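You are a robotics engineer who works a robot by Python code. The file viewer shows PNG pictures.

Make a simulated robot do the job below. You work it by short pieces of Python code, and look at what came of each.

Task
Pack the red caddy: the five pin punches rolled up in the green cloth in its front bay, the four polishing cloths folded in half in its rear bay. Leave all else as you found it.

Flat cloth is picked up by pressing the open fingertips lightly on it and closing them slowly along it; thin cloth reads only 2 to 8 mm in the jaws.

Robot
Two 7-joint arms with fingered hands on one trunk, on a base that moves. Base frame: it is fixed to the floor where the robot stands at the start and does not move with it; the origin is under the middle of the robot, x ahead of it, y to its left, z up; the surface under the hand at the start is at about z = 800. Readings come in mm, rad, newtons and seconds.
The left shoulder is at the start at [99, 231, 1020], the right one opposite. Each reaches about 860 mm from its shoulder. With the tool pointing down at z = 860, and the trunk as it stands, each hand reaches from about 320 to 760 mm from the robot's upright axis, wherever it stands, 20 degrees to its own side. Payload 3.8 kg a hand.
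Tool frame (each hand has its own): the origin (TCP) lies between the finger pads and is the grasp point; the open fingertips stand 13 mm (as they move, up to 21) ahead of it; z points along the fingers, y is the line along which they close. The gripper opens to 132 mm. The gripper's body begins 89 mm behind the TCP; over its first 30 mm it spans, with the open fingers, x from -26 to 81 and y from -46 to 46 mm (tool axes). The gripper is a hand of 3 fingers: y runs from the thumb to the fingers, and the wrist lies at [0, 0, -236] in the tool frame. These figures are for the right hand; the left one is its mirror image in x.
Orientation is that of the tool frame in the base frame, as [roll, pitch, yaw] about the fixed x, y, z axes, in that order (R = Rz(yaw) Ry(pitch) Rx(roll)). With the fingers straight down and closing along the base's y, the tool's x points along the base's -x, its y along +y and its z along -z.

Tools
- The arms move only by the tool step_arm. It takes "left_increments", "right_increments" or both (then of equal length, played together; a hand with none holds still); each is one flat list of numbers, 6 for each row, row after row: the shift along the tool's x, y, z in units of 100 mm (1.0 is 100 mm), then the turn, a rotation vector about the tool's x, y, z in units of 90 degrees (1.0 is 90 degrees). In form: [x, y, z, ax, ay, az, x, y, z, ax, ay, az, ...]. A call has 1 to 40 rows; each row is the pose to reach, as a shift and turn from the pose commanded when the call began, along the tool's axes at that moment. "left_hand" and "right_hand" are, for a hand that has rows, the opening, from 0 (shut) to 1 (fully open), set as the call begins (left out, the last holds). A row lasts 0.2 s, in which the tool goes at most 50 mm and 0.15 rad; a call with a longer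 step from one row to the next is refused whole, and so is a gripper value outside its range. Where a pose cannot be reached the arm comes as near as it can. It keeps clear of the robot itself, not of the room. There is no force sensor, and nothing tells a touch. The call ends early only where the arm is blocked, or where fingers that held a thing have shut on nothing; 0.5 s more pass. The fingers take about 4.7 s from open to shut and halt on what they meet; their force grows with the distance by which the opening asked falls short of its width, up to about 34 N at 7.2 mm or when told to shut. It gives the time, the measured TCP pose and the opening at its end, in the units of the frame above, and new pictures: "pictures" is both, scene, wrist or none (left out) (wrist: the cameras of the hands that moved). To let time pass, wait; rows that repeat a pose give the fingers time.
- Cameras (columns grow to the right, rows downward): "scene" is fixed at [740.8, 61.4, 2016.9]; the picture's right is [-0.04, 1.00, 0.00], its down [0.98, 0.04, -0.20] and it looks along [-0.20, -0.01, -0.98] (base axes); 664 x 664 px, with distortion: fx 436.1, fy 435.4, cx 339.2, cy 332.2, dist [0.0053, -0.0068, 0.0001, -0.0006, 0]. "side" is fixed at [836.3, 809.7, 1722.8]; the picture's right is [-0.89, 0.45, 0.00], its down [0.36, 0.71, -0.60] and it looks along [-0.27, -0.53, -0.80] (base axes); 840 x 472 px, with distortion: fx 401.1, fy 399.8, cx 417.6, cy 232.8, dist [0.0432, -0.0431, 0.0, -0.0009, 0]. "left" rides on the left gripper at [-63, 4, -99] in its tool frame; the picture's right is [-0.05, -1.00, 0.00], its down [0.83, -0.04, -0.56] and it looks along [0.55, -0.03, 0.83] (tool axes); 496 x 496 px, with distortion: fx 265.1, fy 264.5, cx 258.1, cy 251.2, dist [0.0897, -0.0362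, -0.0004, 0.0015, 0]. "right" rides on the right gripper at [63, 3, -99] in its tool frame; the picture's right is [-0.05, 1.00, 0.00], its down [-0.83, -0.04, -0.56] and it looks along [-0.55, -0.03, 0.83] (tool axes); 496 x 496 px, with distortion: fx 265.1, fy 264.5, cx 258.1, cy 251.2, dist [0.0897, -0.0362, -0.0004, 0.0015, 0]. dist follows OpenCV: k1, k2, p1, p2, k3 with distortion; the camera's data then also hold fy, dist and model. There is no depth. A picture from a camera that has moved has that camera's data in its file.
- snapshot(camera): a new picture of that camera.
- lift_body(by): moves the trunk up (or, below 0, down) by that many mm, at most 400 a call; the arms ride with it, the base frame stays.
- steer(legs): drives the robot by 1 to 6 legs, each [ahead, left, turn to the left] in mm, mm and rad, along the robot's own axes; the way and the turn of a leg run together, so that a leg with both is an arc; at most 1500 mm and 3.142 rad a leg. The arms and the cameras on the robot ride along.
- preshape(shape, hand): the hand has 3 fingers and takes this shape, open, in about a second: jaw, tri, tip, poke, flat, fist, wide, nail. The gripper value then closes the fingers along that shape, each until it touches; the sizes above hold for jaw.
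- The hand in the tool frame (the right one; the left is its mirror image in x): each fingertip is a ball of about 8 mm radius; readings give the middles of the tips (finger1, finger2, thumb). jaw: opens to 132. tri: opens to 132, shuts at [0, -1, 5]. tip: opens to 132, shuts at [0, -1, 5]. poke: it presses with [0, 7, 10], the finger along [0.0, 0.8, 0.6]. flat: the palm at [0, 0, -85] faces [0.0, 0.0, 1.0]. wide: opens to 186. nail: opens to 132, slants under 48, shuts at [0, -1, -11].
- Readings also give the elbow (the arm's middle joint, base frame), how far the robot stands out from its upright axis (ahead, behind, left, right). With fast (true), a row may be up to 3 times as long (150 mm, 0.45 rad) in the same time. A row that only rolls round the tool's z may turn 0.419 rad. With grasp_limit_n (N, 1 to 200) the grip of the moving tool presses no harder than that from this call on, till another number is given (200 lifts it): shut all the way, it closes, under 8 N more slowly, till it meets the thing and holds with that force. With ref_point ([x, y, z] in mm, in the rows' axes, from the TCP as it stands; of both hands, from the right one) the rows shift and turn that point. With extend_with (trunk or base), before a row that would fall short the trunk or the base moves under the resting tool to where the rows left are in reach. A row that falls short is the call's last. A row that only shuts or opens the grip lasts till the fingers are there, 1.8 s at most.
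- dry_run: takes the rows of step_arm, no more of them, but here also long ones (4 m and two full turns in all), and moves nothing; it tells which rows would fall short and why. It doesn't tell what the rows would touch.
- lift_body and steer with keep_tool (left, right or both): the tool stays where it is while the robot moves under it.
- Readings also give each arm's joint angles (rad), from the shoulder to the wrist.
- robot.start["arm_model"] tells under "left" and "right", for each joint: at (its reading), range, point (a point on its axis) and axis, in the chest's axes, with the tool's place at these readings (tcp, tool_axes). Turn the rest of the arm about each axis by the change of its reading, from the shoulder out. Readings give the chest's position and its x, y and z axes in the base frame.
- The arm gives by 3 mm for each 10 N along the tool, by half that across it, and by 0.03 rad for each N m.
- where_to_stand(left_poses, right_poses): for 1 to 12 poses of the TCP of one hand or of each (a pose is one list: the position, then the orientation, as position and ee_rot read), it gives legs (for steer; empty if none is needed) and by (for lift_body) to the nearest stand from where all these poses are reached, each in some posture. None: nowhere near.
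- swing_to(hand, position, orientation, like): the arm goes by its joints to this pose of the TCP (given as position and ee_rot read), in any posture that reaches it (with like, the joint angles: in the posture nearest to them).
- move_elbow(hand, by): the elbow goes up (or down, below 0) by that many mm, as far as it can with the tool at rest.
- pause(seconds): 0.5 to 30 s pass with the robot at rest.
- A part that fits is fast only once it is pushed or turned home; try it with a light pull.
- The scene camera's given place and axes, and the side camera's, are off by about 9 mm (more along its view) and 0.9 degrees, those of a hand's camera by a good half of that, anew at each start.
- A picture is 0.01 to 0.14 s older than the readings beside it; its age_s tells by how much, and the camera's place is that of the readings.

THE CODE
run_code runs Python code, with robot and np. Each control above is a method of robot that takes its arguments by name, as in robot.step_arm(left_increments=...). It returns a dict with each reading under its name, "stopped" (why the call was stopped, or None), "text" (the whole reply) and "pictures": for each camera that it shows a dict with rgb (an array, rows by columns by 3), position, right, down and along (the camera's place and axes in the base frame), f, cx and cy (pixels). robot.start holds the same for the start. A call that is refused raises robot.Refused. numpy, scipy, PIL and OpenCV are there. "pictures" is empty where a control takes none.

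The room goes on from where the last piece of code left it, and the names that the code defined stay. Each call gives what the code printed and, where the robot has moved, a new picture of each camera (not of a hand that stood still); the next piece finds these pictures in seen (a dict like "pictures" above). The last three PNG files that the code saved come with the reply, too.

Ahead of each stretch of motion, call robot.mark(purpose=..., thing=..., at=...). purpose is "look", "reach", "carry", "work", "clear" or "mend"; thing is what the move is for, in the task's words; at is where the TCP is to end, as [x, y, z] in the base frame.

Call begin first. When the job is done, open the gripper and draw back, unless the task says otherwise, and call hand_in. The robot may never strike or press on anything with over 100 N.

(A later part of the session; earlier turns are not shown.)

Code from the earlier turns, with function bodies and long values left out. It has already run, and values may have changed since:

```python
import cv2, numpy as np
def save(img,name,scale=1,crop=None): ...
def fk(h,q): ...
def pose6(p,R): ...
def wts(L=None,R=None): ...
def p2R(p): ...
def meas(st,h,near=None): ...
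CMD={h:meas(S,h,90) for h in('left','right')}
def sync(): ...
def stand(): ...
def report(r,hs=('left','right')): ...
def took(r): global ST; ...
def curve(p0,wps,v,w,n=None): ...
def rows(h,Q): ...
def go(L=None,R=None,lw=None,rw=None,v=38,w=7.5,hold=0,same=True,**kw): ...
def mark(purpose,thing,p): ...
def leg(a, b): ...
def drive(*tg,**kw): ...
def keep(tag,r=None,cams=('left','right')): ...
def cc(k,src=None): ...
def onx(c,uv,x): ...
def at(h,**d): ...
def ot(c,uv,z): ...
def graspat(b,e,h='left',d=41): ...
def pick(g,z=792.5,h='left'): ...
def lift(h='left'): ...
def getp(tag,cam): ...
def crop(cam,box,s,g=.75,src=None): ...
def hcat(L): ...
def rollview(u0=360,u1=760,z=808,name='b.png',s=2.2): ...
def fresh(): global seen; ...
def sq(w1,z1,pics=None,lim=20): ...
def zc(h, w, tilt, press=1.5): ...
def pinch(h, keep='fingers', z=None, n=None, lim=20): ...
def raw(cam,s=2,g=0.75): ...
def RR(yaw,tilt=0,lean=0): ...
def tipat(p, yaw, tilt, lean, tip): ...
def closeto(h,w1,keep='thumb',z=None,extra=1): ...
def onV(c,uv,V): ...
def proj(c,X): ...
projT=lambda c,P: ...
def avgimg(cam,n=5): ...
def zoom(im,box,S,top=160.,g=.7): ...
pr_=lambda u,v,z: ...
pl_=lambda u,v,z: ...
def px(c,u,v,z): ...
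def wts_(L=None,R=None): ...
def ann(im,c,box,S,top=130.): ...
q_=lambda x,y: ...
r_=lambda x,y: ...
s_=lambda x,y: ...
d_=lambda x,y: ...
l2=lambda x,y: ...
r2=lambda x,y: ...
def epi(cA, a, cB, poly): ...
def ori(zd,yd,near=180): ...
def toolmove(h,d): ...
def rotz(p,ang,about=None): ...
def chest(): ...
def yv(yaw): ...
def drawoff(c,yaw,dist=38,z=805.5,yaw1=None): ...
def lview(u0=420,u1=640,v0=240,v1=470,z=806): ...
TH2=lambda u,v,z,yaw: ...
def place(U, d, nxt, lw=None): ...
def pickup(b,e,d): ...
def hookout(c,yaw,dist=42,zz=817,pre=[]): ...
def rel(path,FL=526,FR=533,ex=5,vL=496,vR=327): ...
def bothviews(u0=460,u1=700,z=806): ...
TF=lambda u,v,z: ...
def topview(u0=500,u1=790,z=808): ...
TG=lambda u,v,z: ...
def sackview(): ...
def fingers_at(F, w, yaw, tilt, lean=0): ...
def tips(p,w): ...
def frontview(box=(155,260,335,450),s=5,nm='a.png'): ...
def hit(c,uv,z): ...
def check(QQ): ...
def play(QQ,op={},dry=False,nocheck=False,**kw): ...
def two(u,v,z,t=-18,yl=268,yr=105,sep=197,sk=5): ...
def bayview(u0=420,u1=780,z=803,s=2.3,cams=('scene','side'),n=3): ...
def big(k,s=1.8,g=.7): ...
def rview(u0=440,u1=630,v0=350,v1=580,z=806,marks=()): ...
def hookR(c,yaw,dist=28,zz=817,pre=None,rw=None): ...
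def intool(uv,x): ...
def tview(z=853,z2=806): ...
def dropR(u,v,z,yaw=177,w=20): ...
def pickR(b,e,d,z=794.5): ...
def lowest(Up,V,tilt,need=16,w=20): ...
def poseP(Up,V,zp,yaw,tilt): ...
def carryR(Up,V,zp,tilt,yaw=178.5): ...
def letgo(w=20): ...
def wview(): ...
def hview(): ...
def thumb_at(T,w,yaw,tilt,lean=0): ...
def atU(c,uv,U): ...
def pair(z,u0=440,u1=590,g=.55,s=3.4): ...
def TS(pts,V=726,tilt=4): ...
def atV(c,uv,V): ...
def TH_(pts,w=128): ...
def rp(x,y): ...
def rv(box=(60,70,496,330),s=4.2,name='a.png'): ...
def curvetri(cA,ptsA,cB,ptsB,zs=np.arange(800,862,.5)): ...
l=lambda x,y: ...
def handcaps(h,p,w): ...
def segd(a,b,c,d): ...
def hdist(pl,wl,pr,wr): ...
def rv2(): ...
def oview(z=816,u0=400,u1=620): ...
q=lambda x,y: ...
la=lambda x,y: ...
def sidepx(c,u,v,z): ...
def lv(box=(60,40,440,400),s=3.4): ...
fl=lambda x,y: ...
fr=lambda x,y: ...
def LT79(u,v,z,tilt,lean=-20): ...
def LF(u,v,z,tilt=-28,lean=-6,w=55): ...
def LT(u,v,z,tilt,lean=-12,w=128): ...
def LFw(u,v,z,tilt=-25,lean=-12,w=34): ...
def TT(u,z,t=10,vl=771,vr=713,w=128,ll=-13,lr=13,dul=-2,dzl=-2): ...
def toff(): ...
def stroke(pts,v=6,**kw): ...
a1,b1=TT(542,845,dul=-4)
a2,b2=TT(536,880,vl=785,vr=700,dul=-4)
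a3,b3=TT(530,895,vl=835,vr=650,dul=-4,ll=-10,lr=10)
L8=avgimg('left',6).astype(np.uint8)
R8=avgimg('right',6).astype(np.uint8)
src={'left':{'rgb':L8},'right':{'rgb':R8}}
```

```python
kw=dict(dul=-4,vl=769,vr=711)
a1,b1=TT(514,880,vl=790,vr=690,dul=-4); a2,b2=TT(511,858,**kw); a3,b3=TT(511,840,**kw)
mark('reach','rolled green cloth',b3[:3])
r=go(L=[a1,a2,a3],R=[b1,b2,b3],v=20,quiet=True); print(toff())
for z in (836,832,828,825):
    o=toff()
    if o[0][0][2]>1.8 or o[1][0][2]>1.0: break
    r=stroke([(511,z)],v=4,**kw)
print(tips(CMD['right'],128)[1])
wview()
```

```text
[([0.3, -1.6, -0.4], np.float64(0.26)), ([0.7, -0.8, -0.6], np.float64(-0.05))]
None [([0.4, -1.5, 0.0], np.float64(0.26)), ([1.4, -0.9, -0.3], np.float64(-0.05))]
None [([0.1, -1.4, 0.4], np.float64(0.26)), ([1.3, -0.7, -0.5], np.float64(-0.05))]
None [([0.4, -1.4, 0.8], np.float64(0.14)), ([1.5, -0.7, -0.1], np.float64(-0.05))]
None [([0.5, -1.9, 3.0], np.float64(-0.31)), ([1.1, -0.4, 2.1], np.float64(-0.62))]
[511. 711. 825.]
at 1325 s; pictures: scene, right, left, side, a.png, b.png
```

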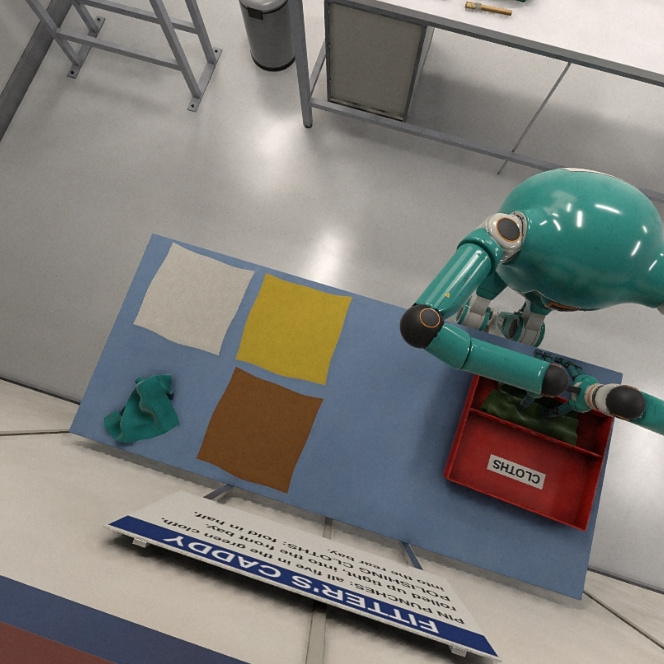

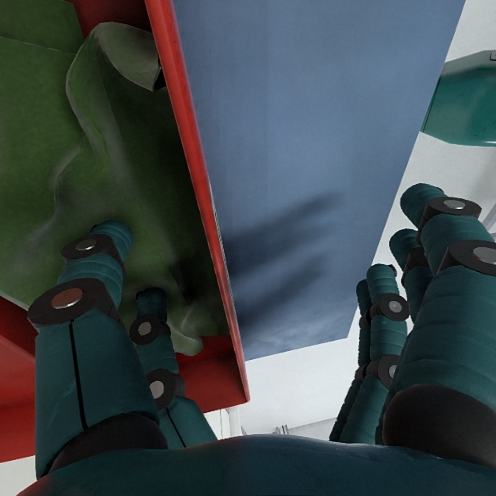

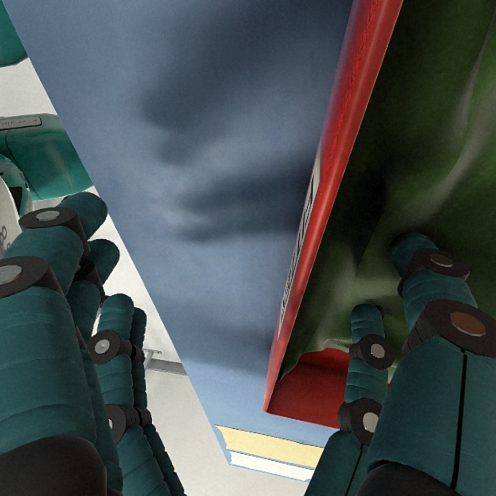

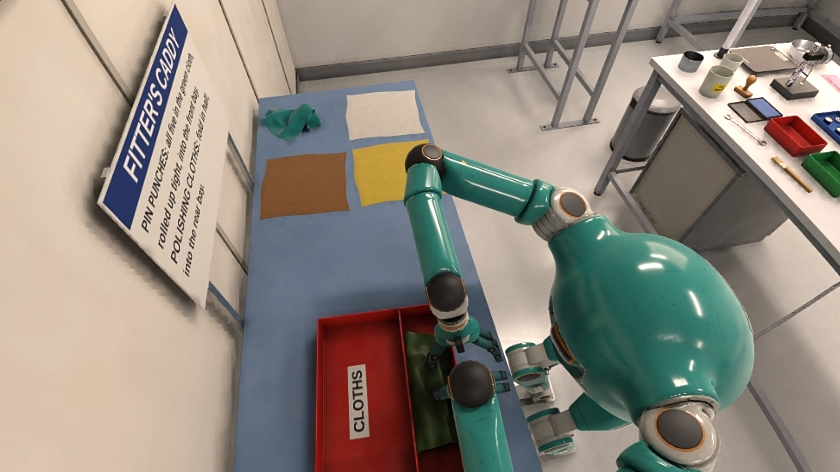

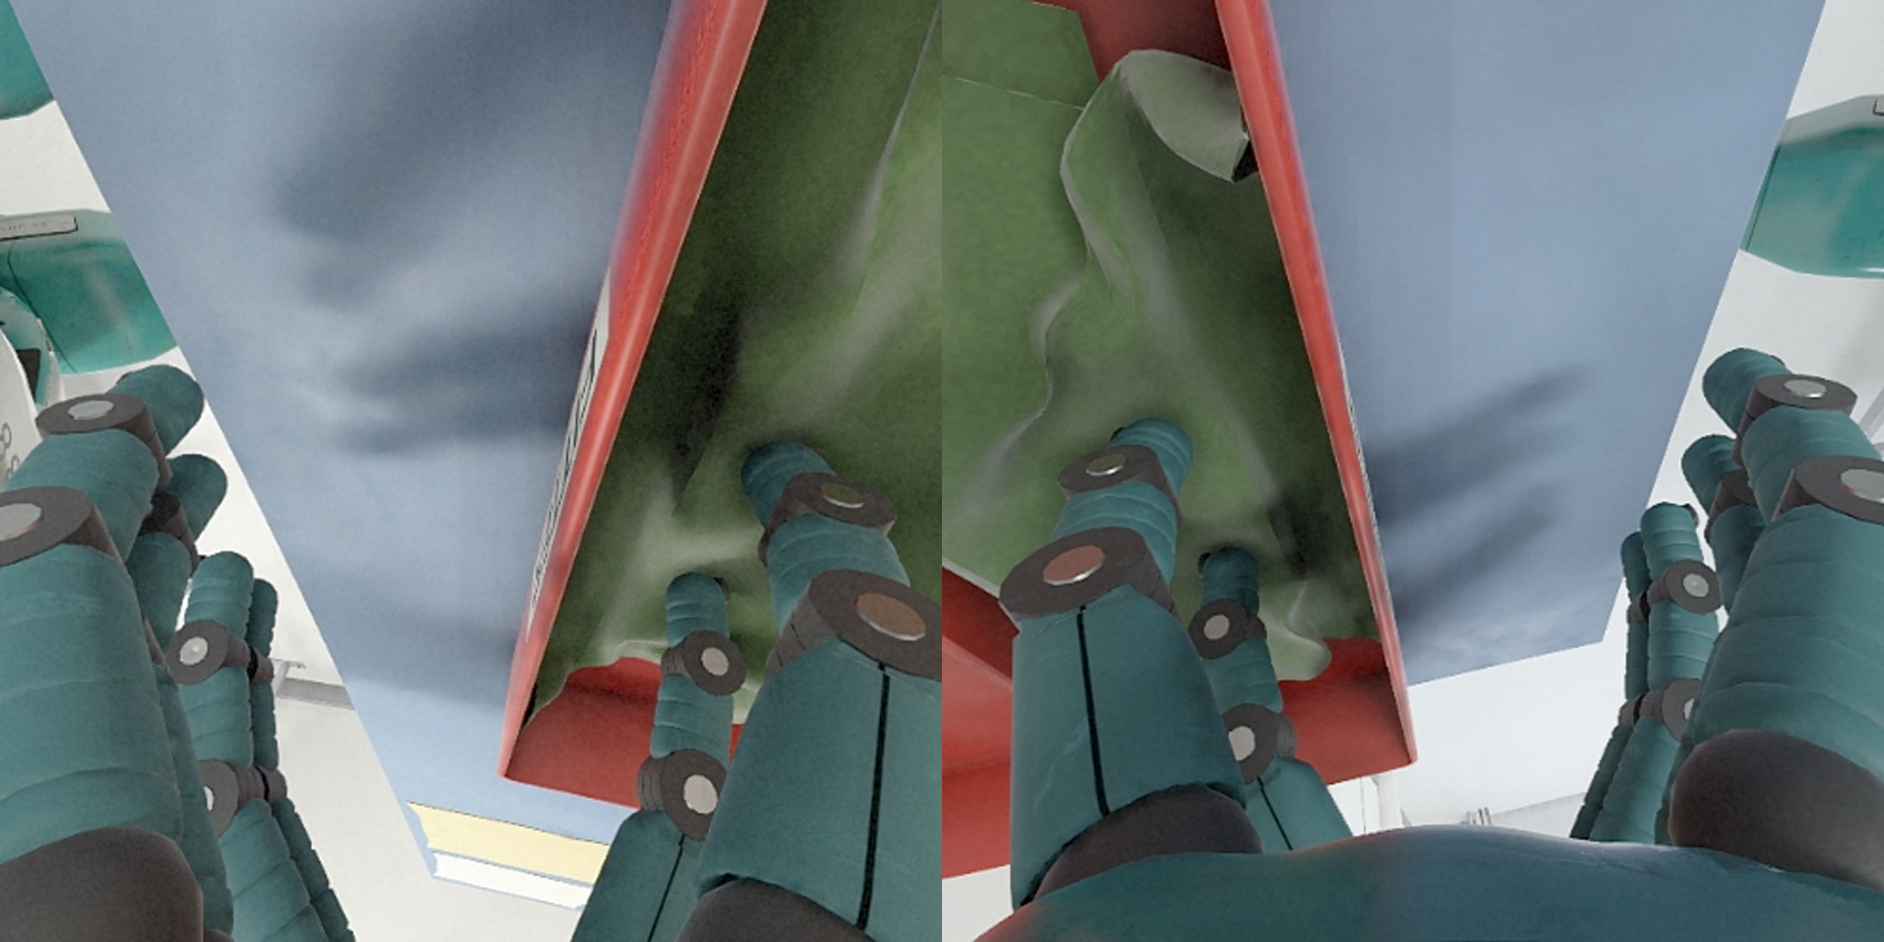

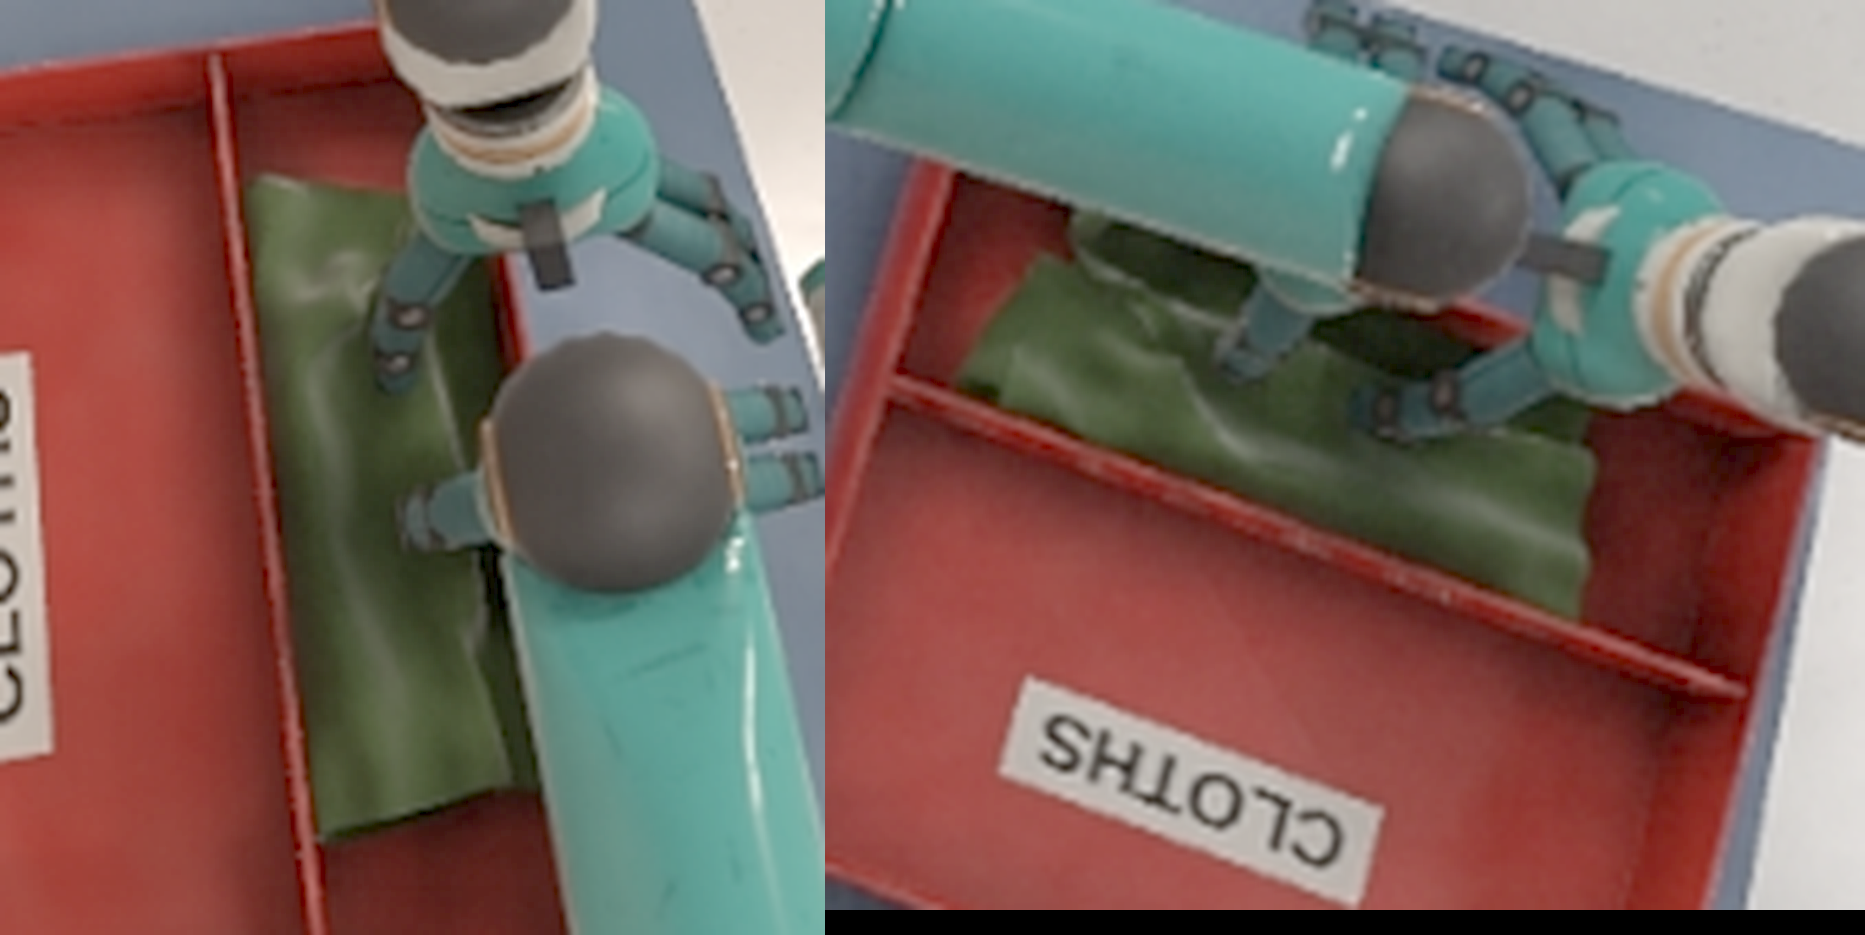

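```python
mark('work','rolled green cloth',TT(540,826,**kw)[1][:3])
r=stroke([(518,826),(527,826.5)],v=4,**kw)
wview()
```

```text
None [([-0.9, -1.5, 1.6], np.float64(-0.16)), ([0.1, -0.8, 0.6], np.float64(-0.32))]
at 1329 s; pictures: scene, right, left, side, a.png, b.png
```

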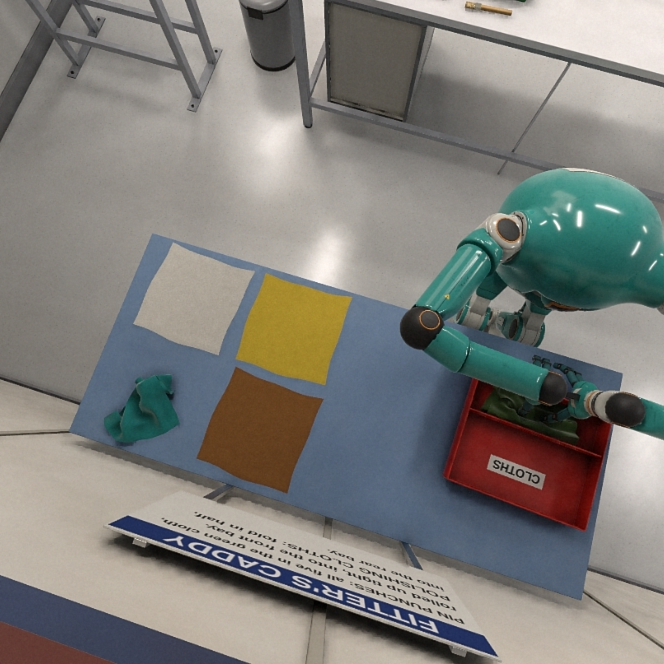

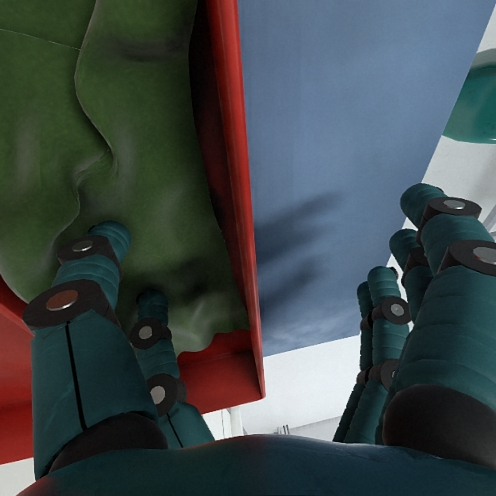

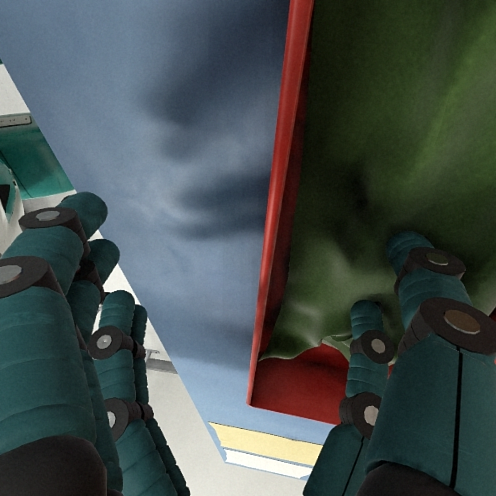

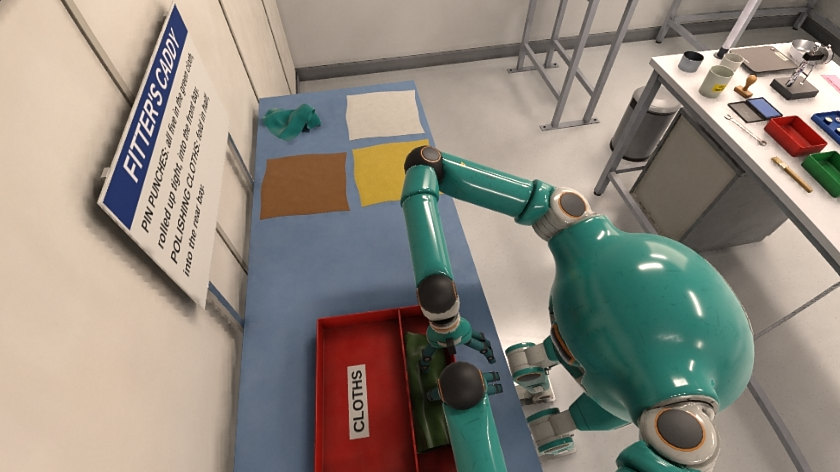

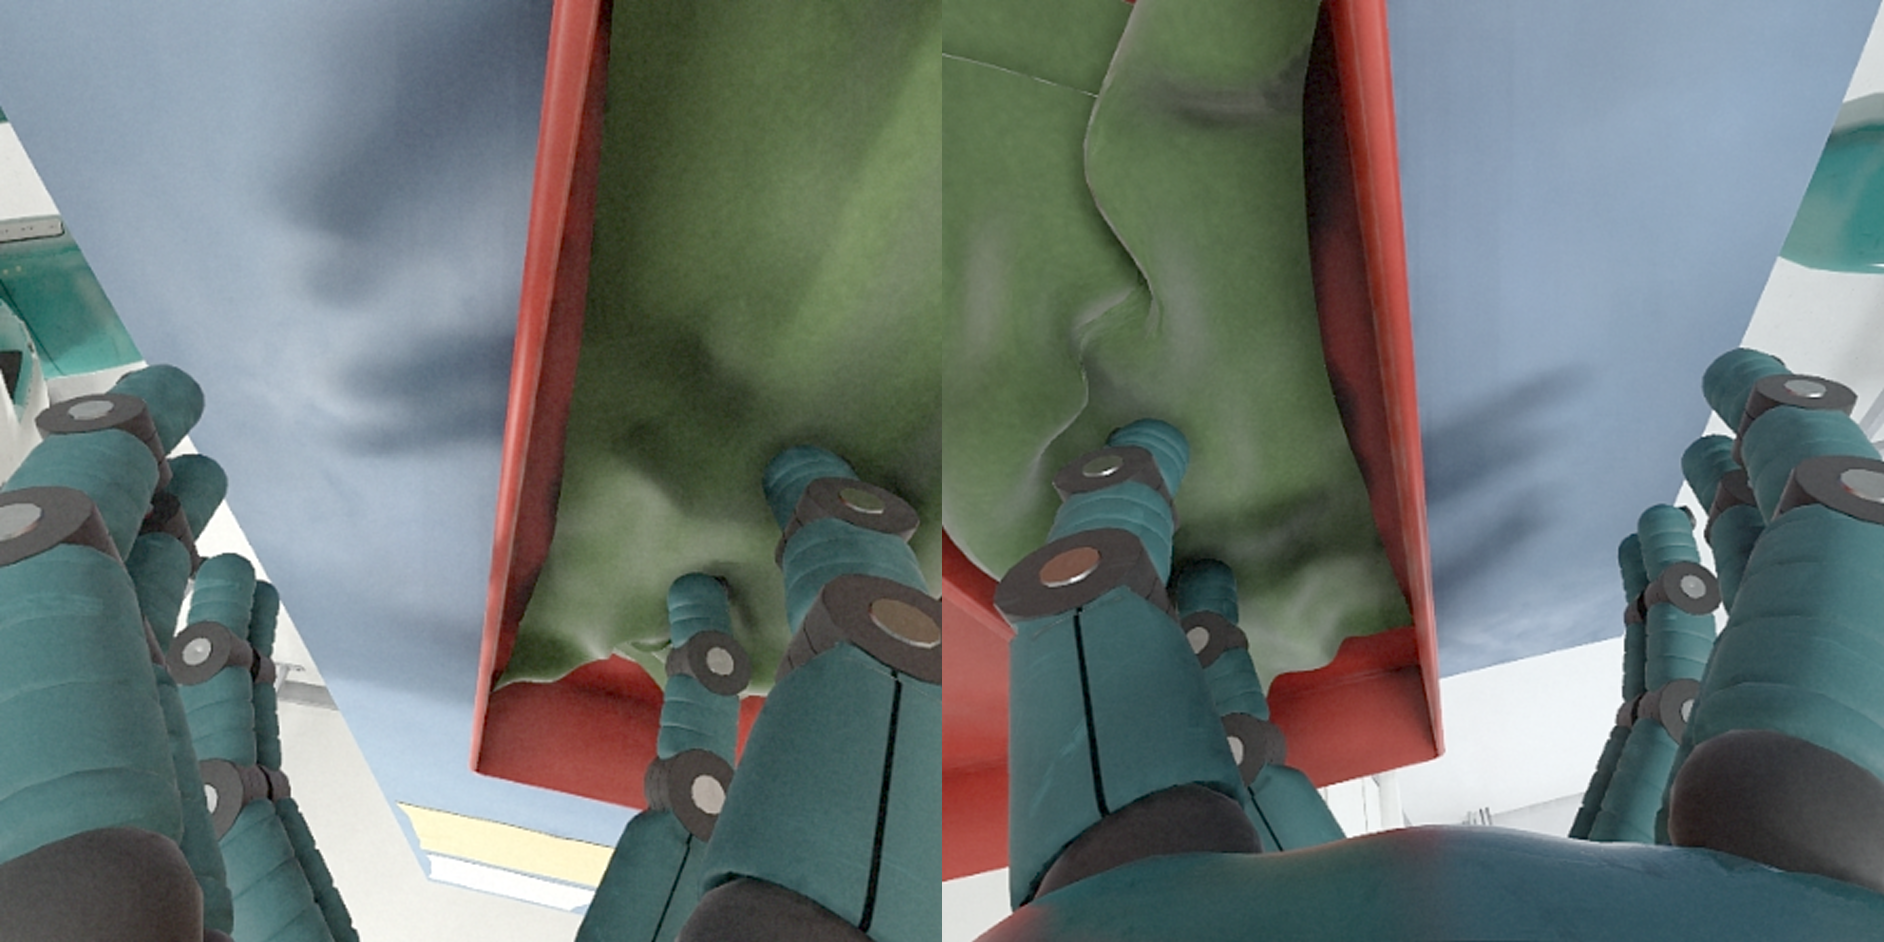

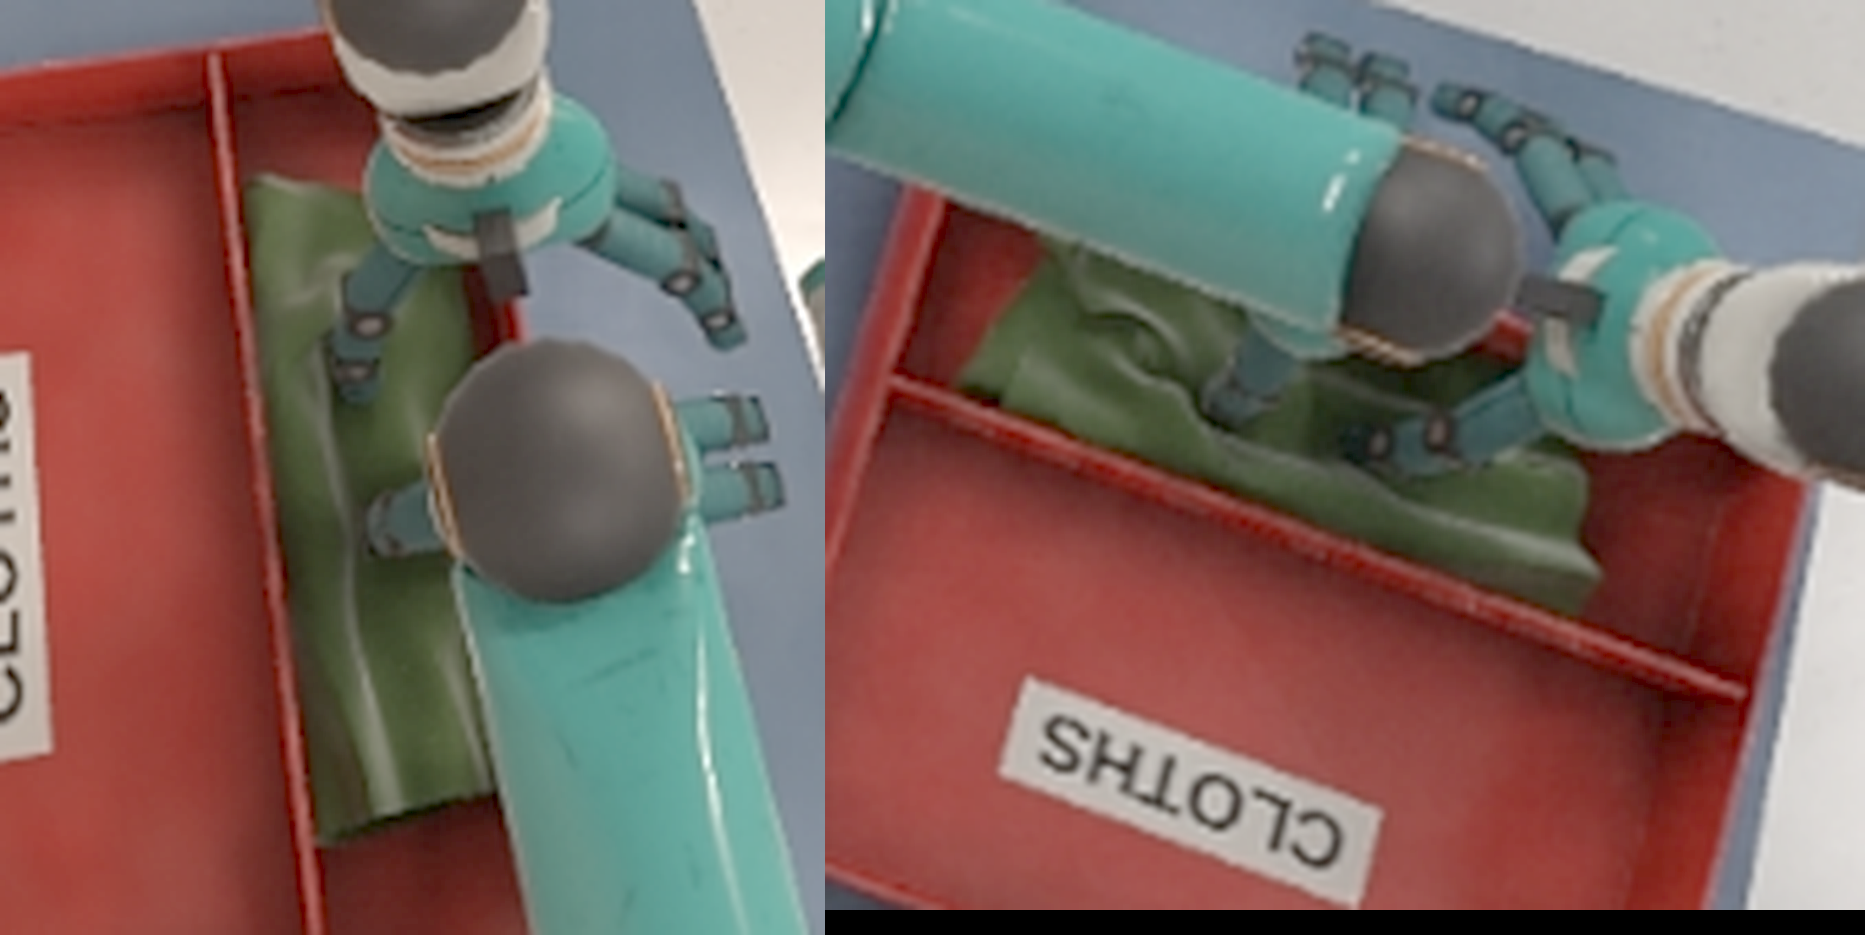

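```python
r=stroke([(535,826.5),(542,827)],v=4,**kw)
mark('clear','rolled green cloth',(470,660,930))
a1,b1=TT(539,845,**kw); a2,b2=TT(534,880,vl=785,vr=700,dul=-4); a3,b3=TT(532,895,vl=835,vr=650,dul=-4,ll=-10,lr=10)
r=go(L=[a1,a2,a3],R=[b1,b2,b3],v=22)
fresh(); oview(820,440,620)
L8=avgimg('left',6).astype(np.uint8); R8=avgimg('right',6).astype(np.uint8); src={'left':{'rgb':L8},'right':{'rgb':R8}}
save(hcat([crop('left',(250,90,496,370),3.9,g=.5,src=src),crop('right',(30,85,270,365),3.9,g=.5,src=src)]),'a.png')
```

```text
None [([-0.5, -1.4, 2.6], np.float64(-0.46)), ([-0.7, -0.4, 1.5], np.float64(-0.34))]
t 1332.4 stopped None
  left [458.  838.5 909.4 177.   10.  -10.1] off [ 0.2 -0.9  0.7 -0.  -0.  -0.1] w 126.8 tips [[-12.0, 71.7, 5.9], [11.8, 72.6, 4.6], [0.7, -73.5, 4.0]]
  right [462.6 652.  911.8 177.   10.   10. ] off [ 0.6 -1.1 -0.2 -0.   0.  -0. ] w 126.8 tips [[11.4, 72.0, 4.9], [-12.1, 72.3, 4.9], [0.5, -72.3, 3.6]]
at 1332 s; pictures: scene, right, left, side, b.png, a.png
```

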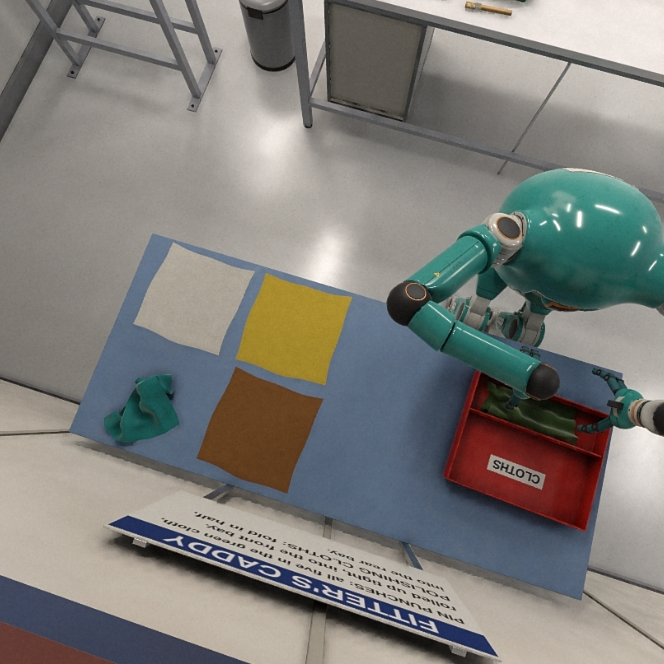

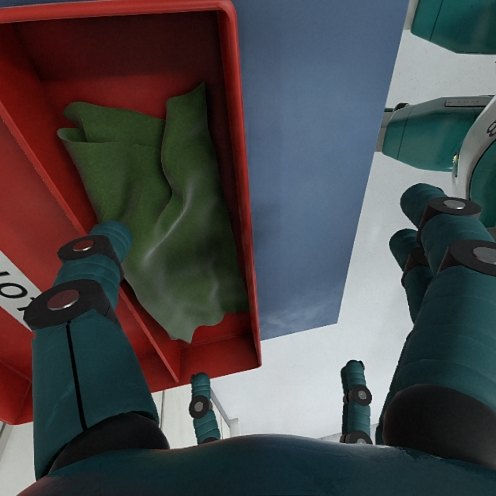

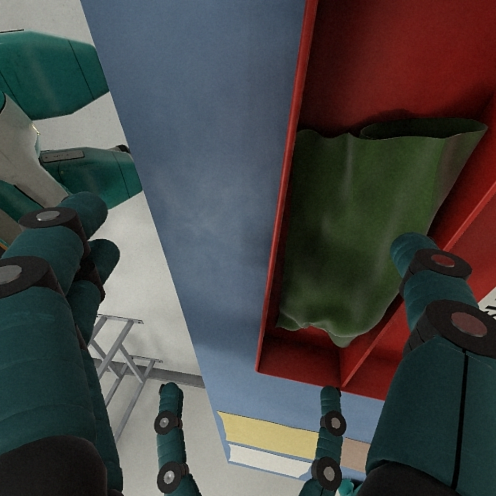

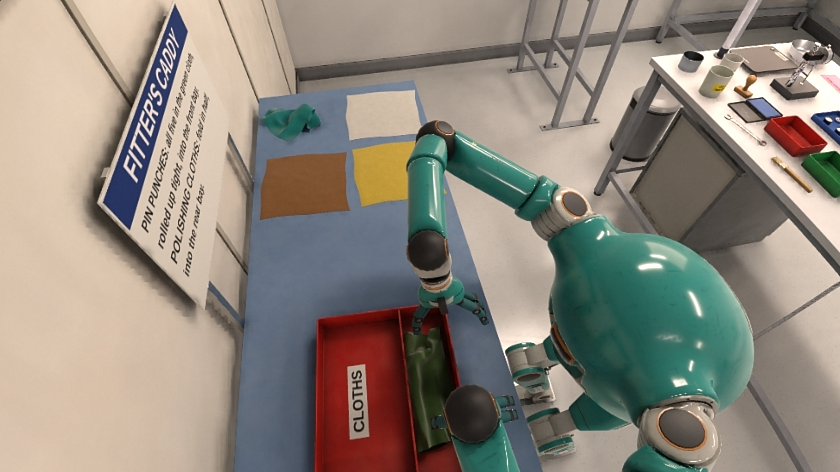

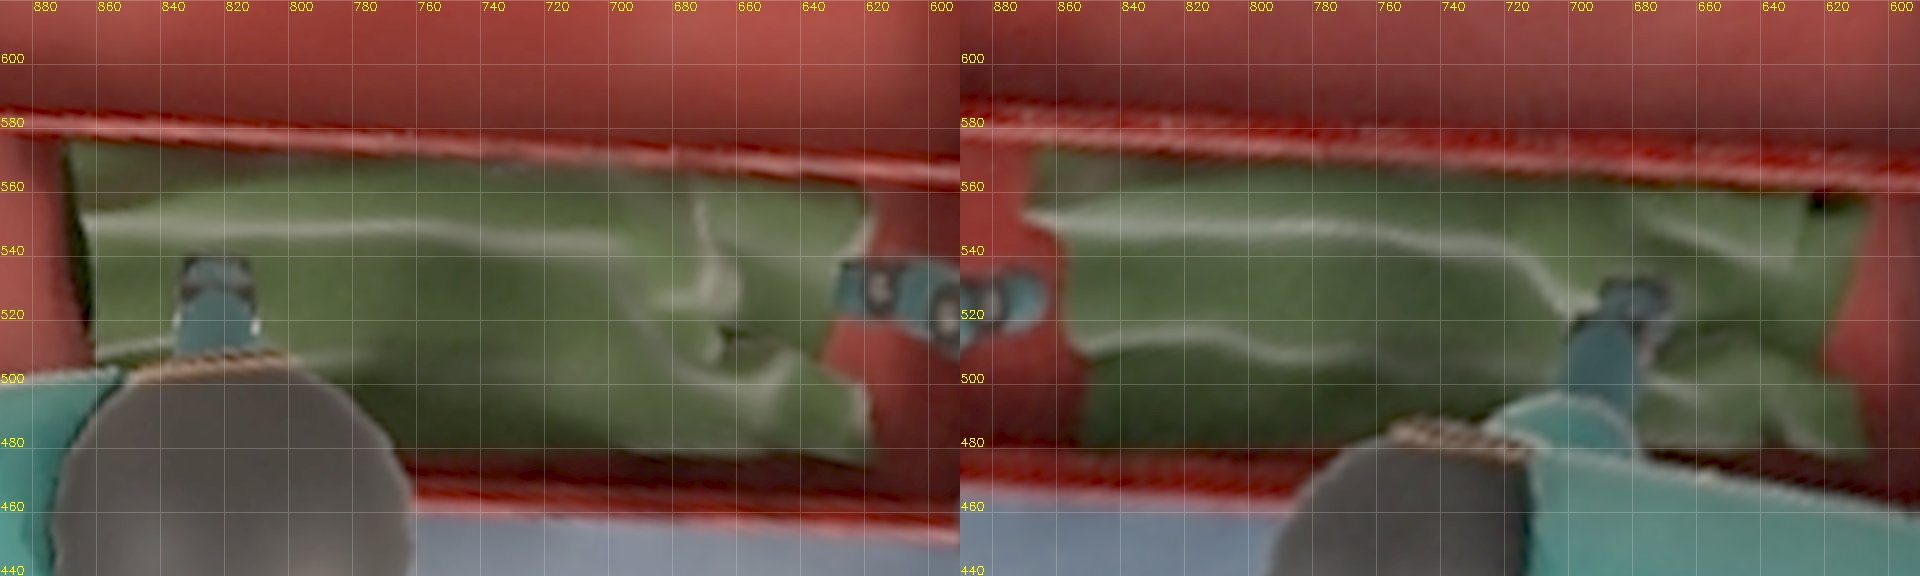

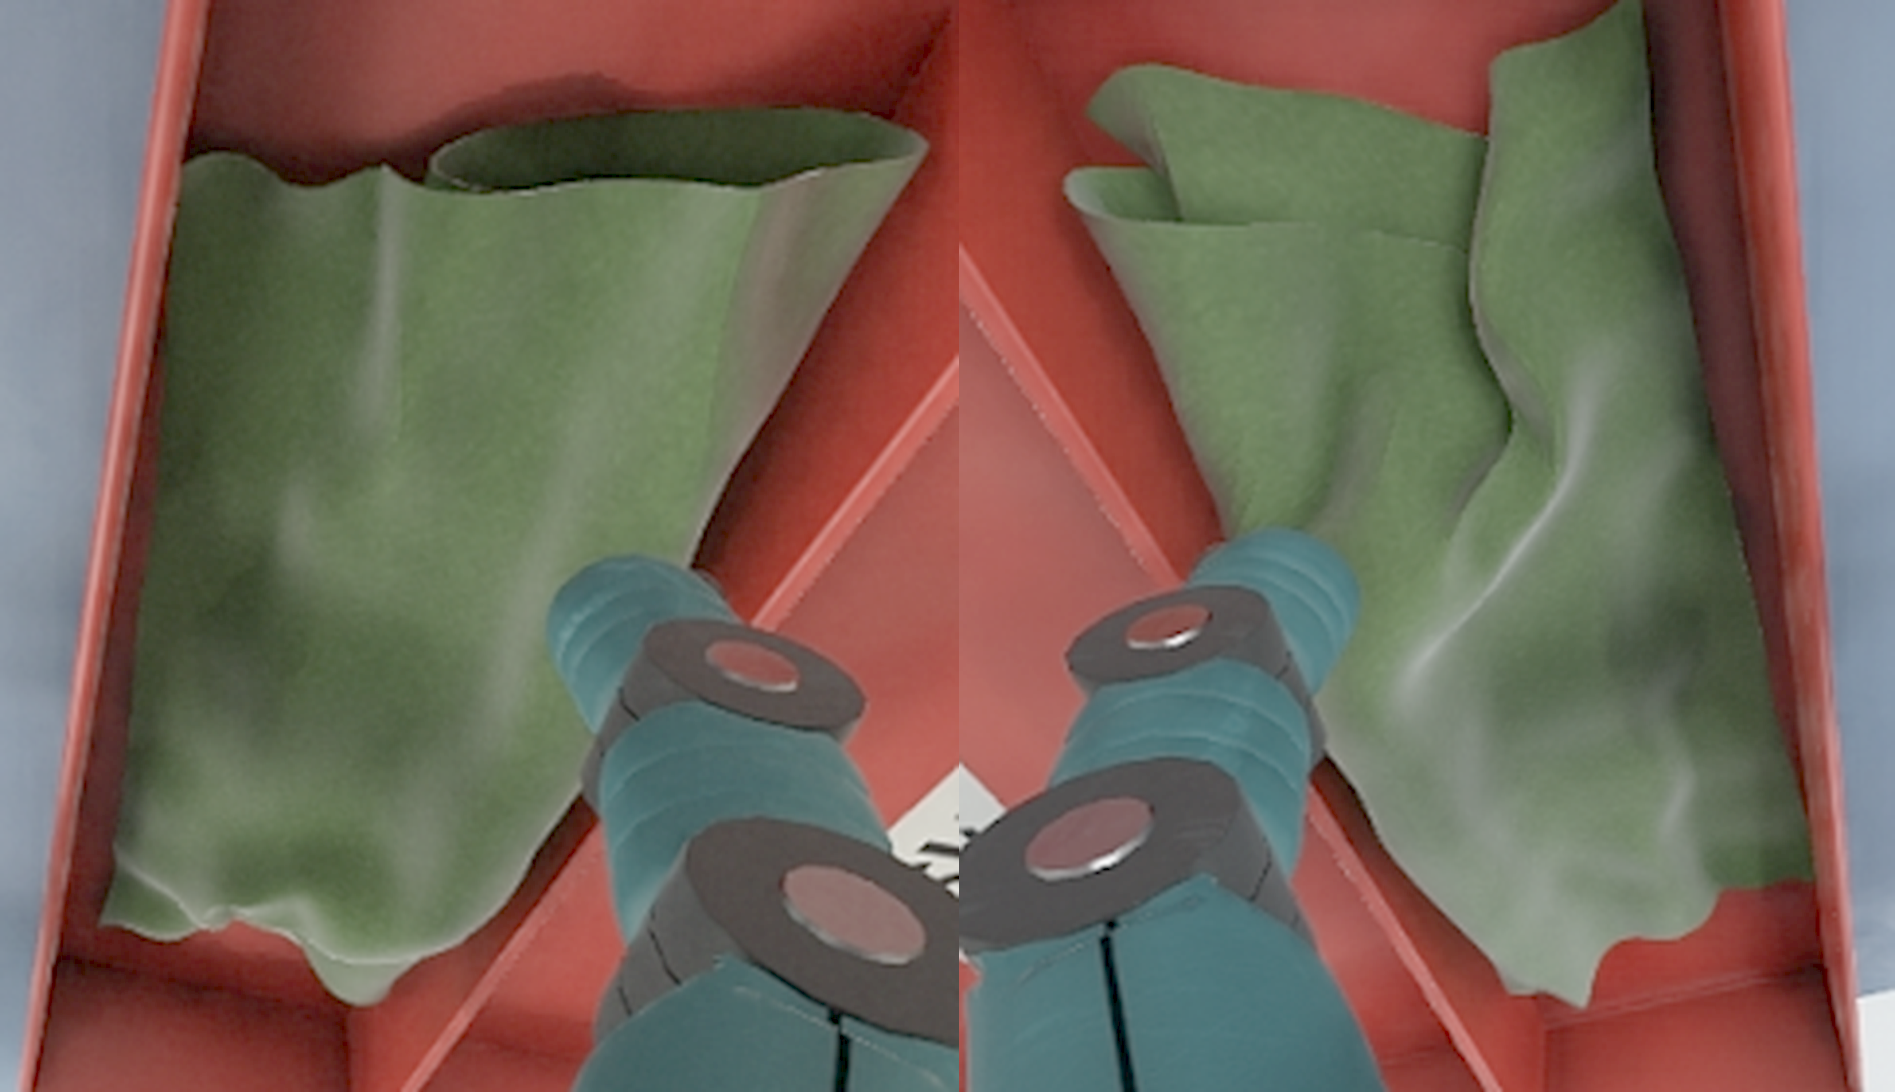

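```python
kw=dict(dul=-4,vl=767,vr=713,t=12)
a1,b1=TT(500,880,vl=790,vr=690,dul=-4); a2,b2=TT(487,852,**kw); a3,b3=TT(486,828,**kw); a4,b4=TT(486,816,**kw)
mark('reach','green cloth tail',b4[:3])
r=go(L=[a1,a2,a3,a4],R=[b1,b2,b3,b4],v=18,quiet=True); print(toff())
r=stroke([(486,813)],v=3,**kw)
wview()
```

```text
[([0.2, -1.3, 0.3], np.float64(0.06)), ([1.3, -0.4, -0.3], np.float64(-0.24))]
None [([0.7, -1.5, 2.9], np.float64(-0.45)), ([1.3, -0.4, 1.1], np.float64(-0.51))]
at 1337 s; pictures: scene, right, left, side, a.png, b.png
```

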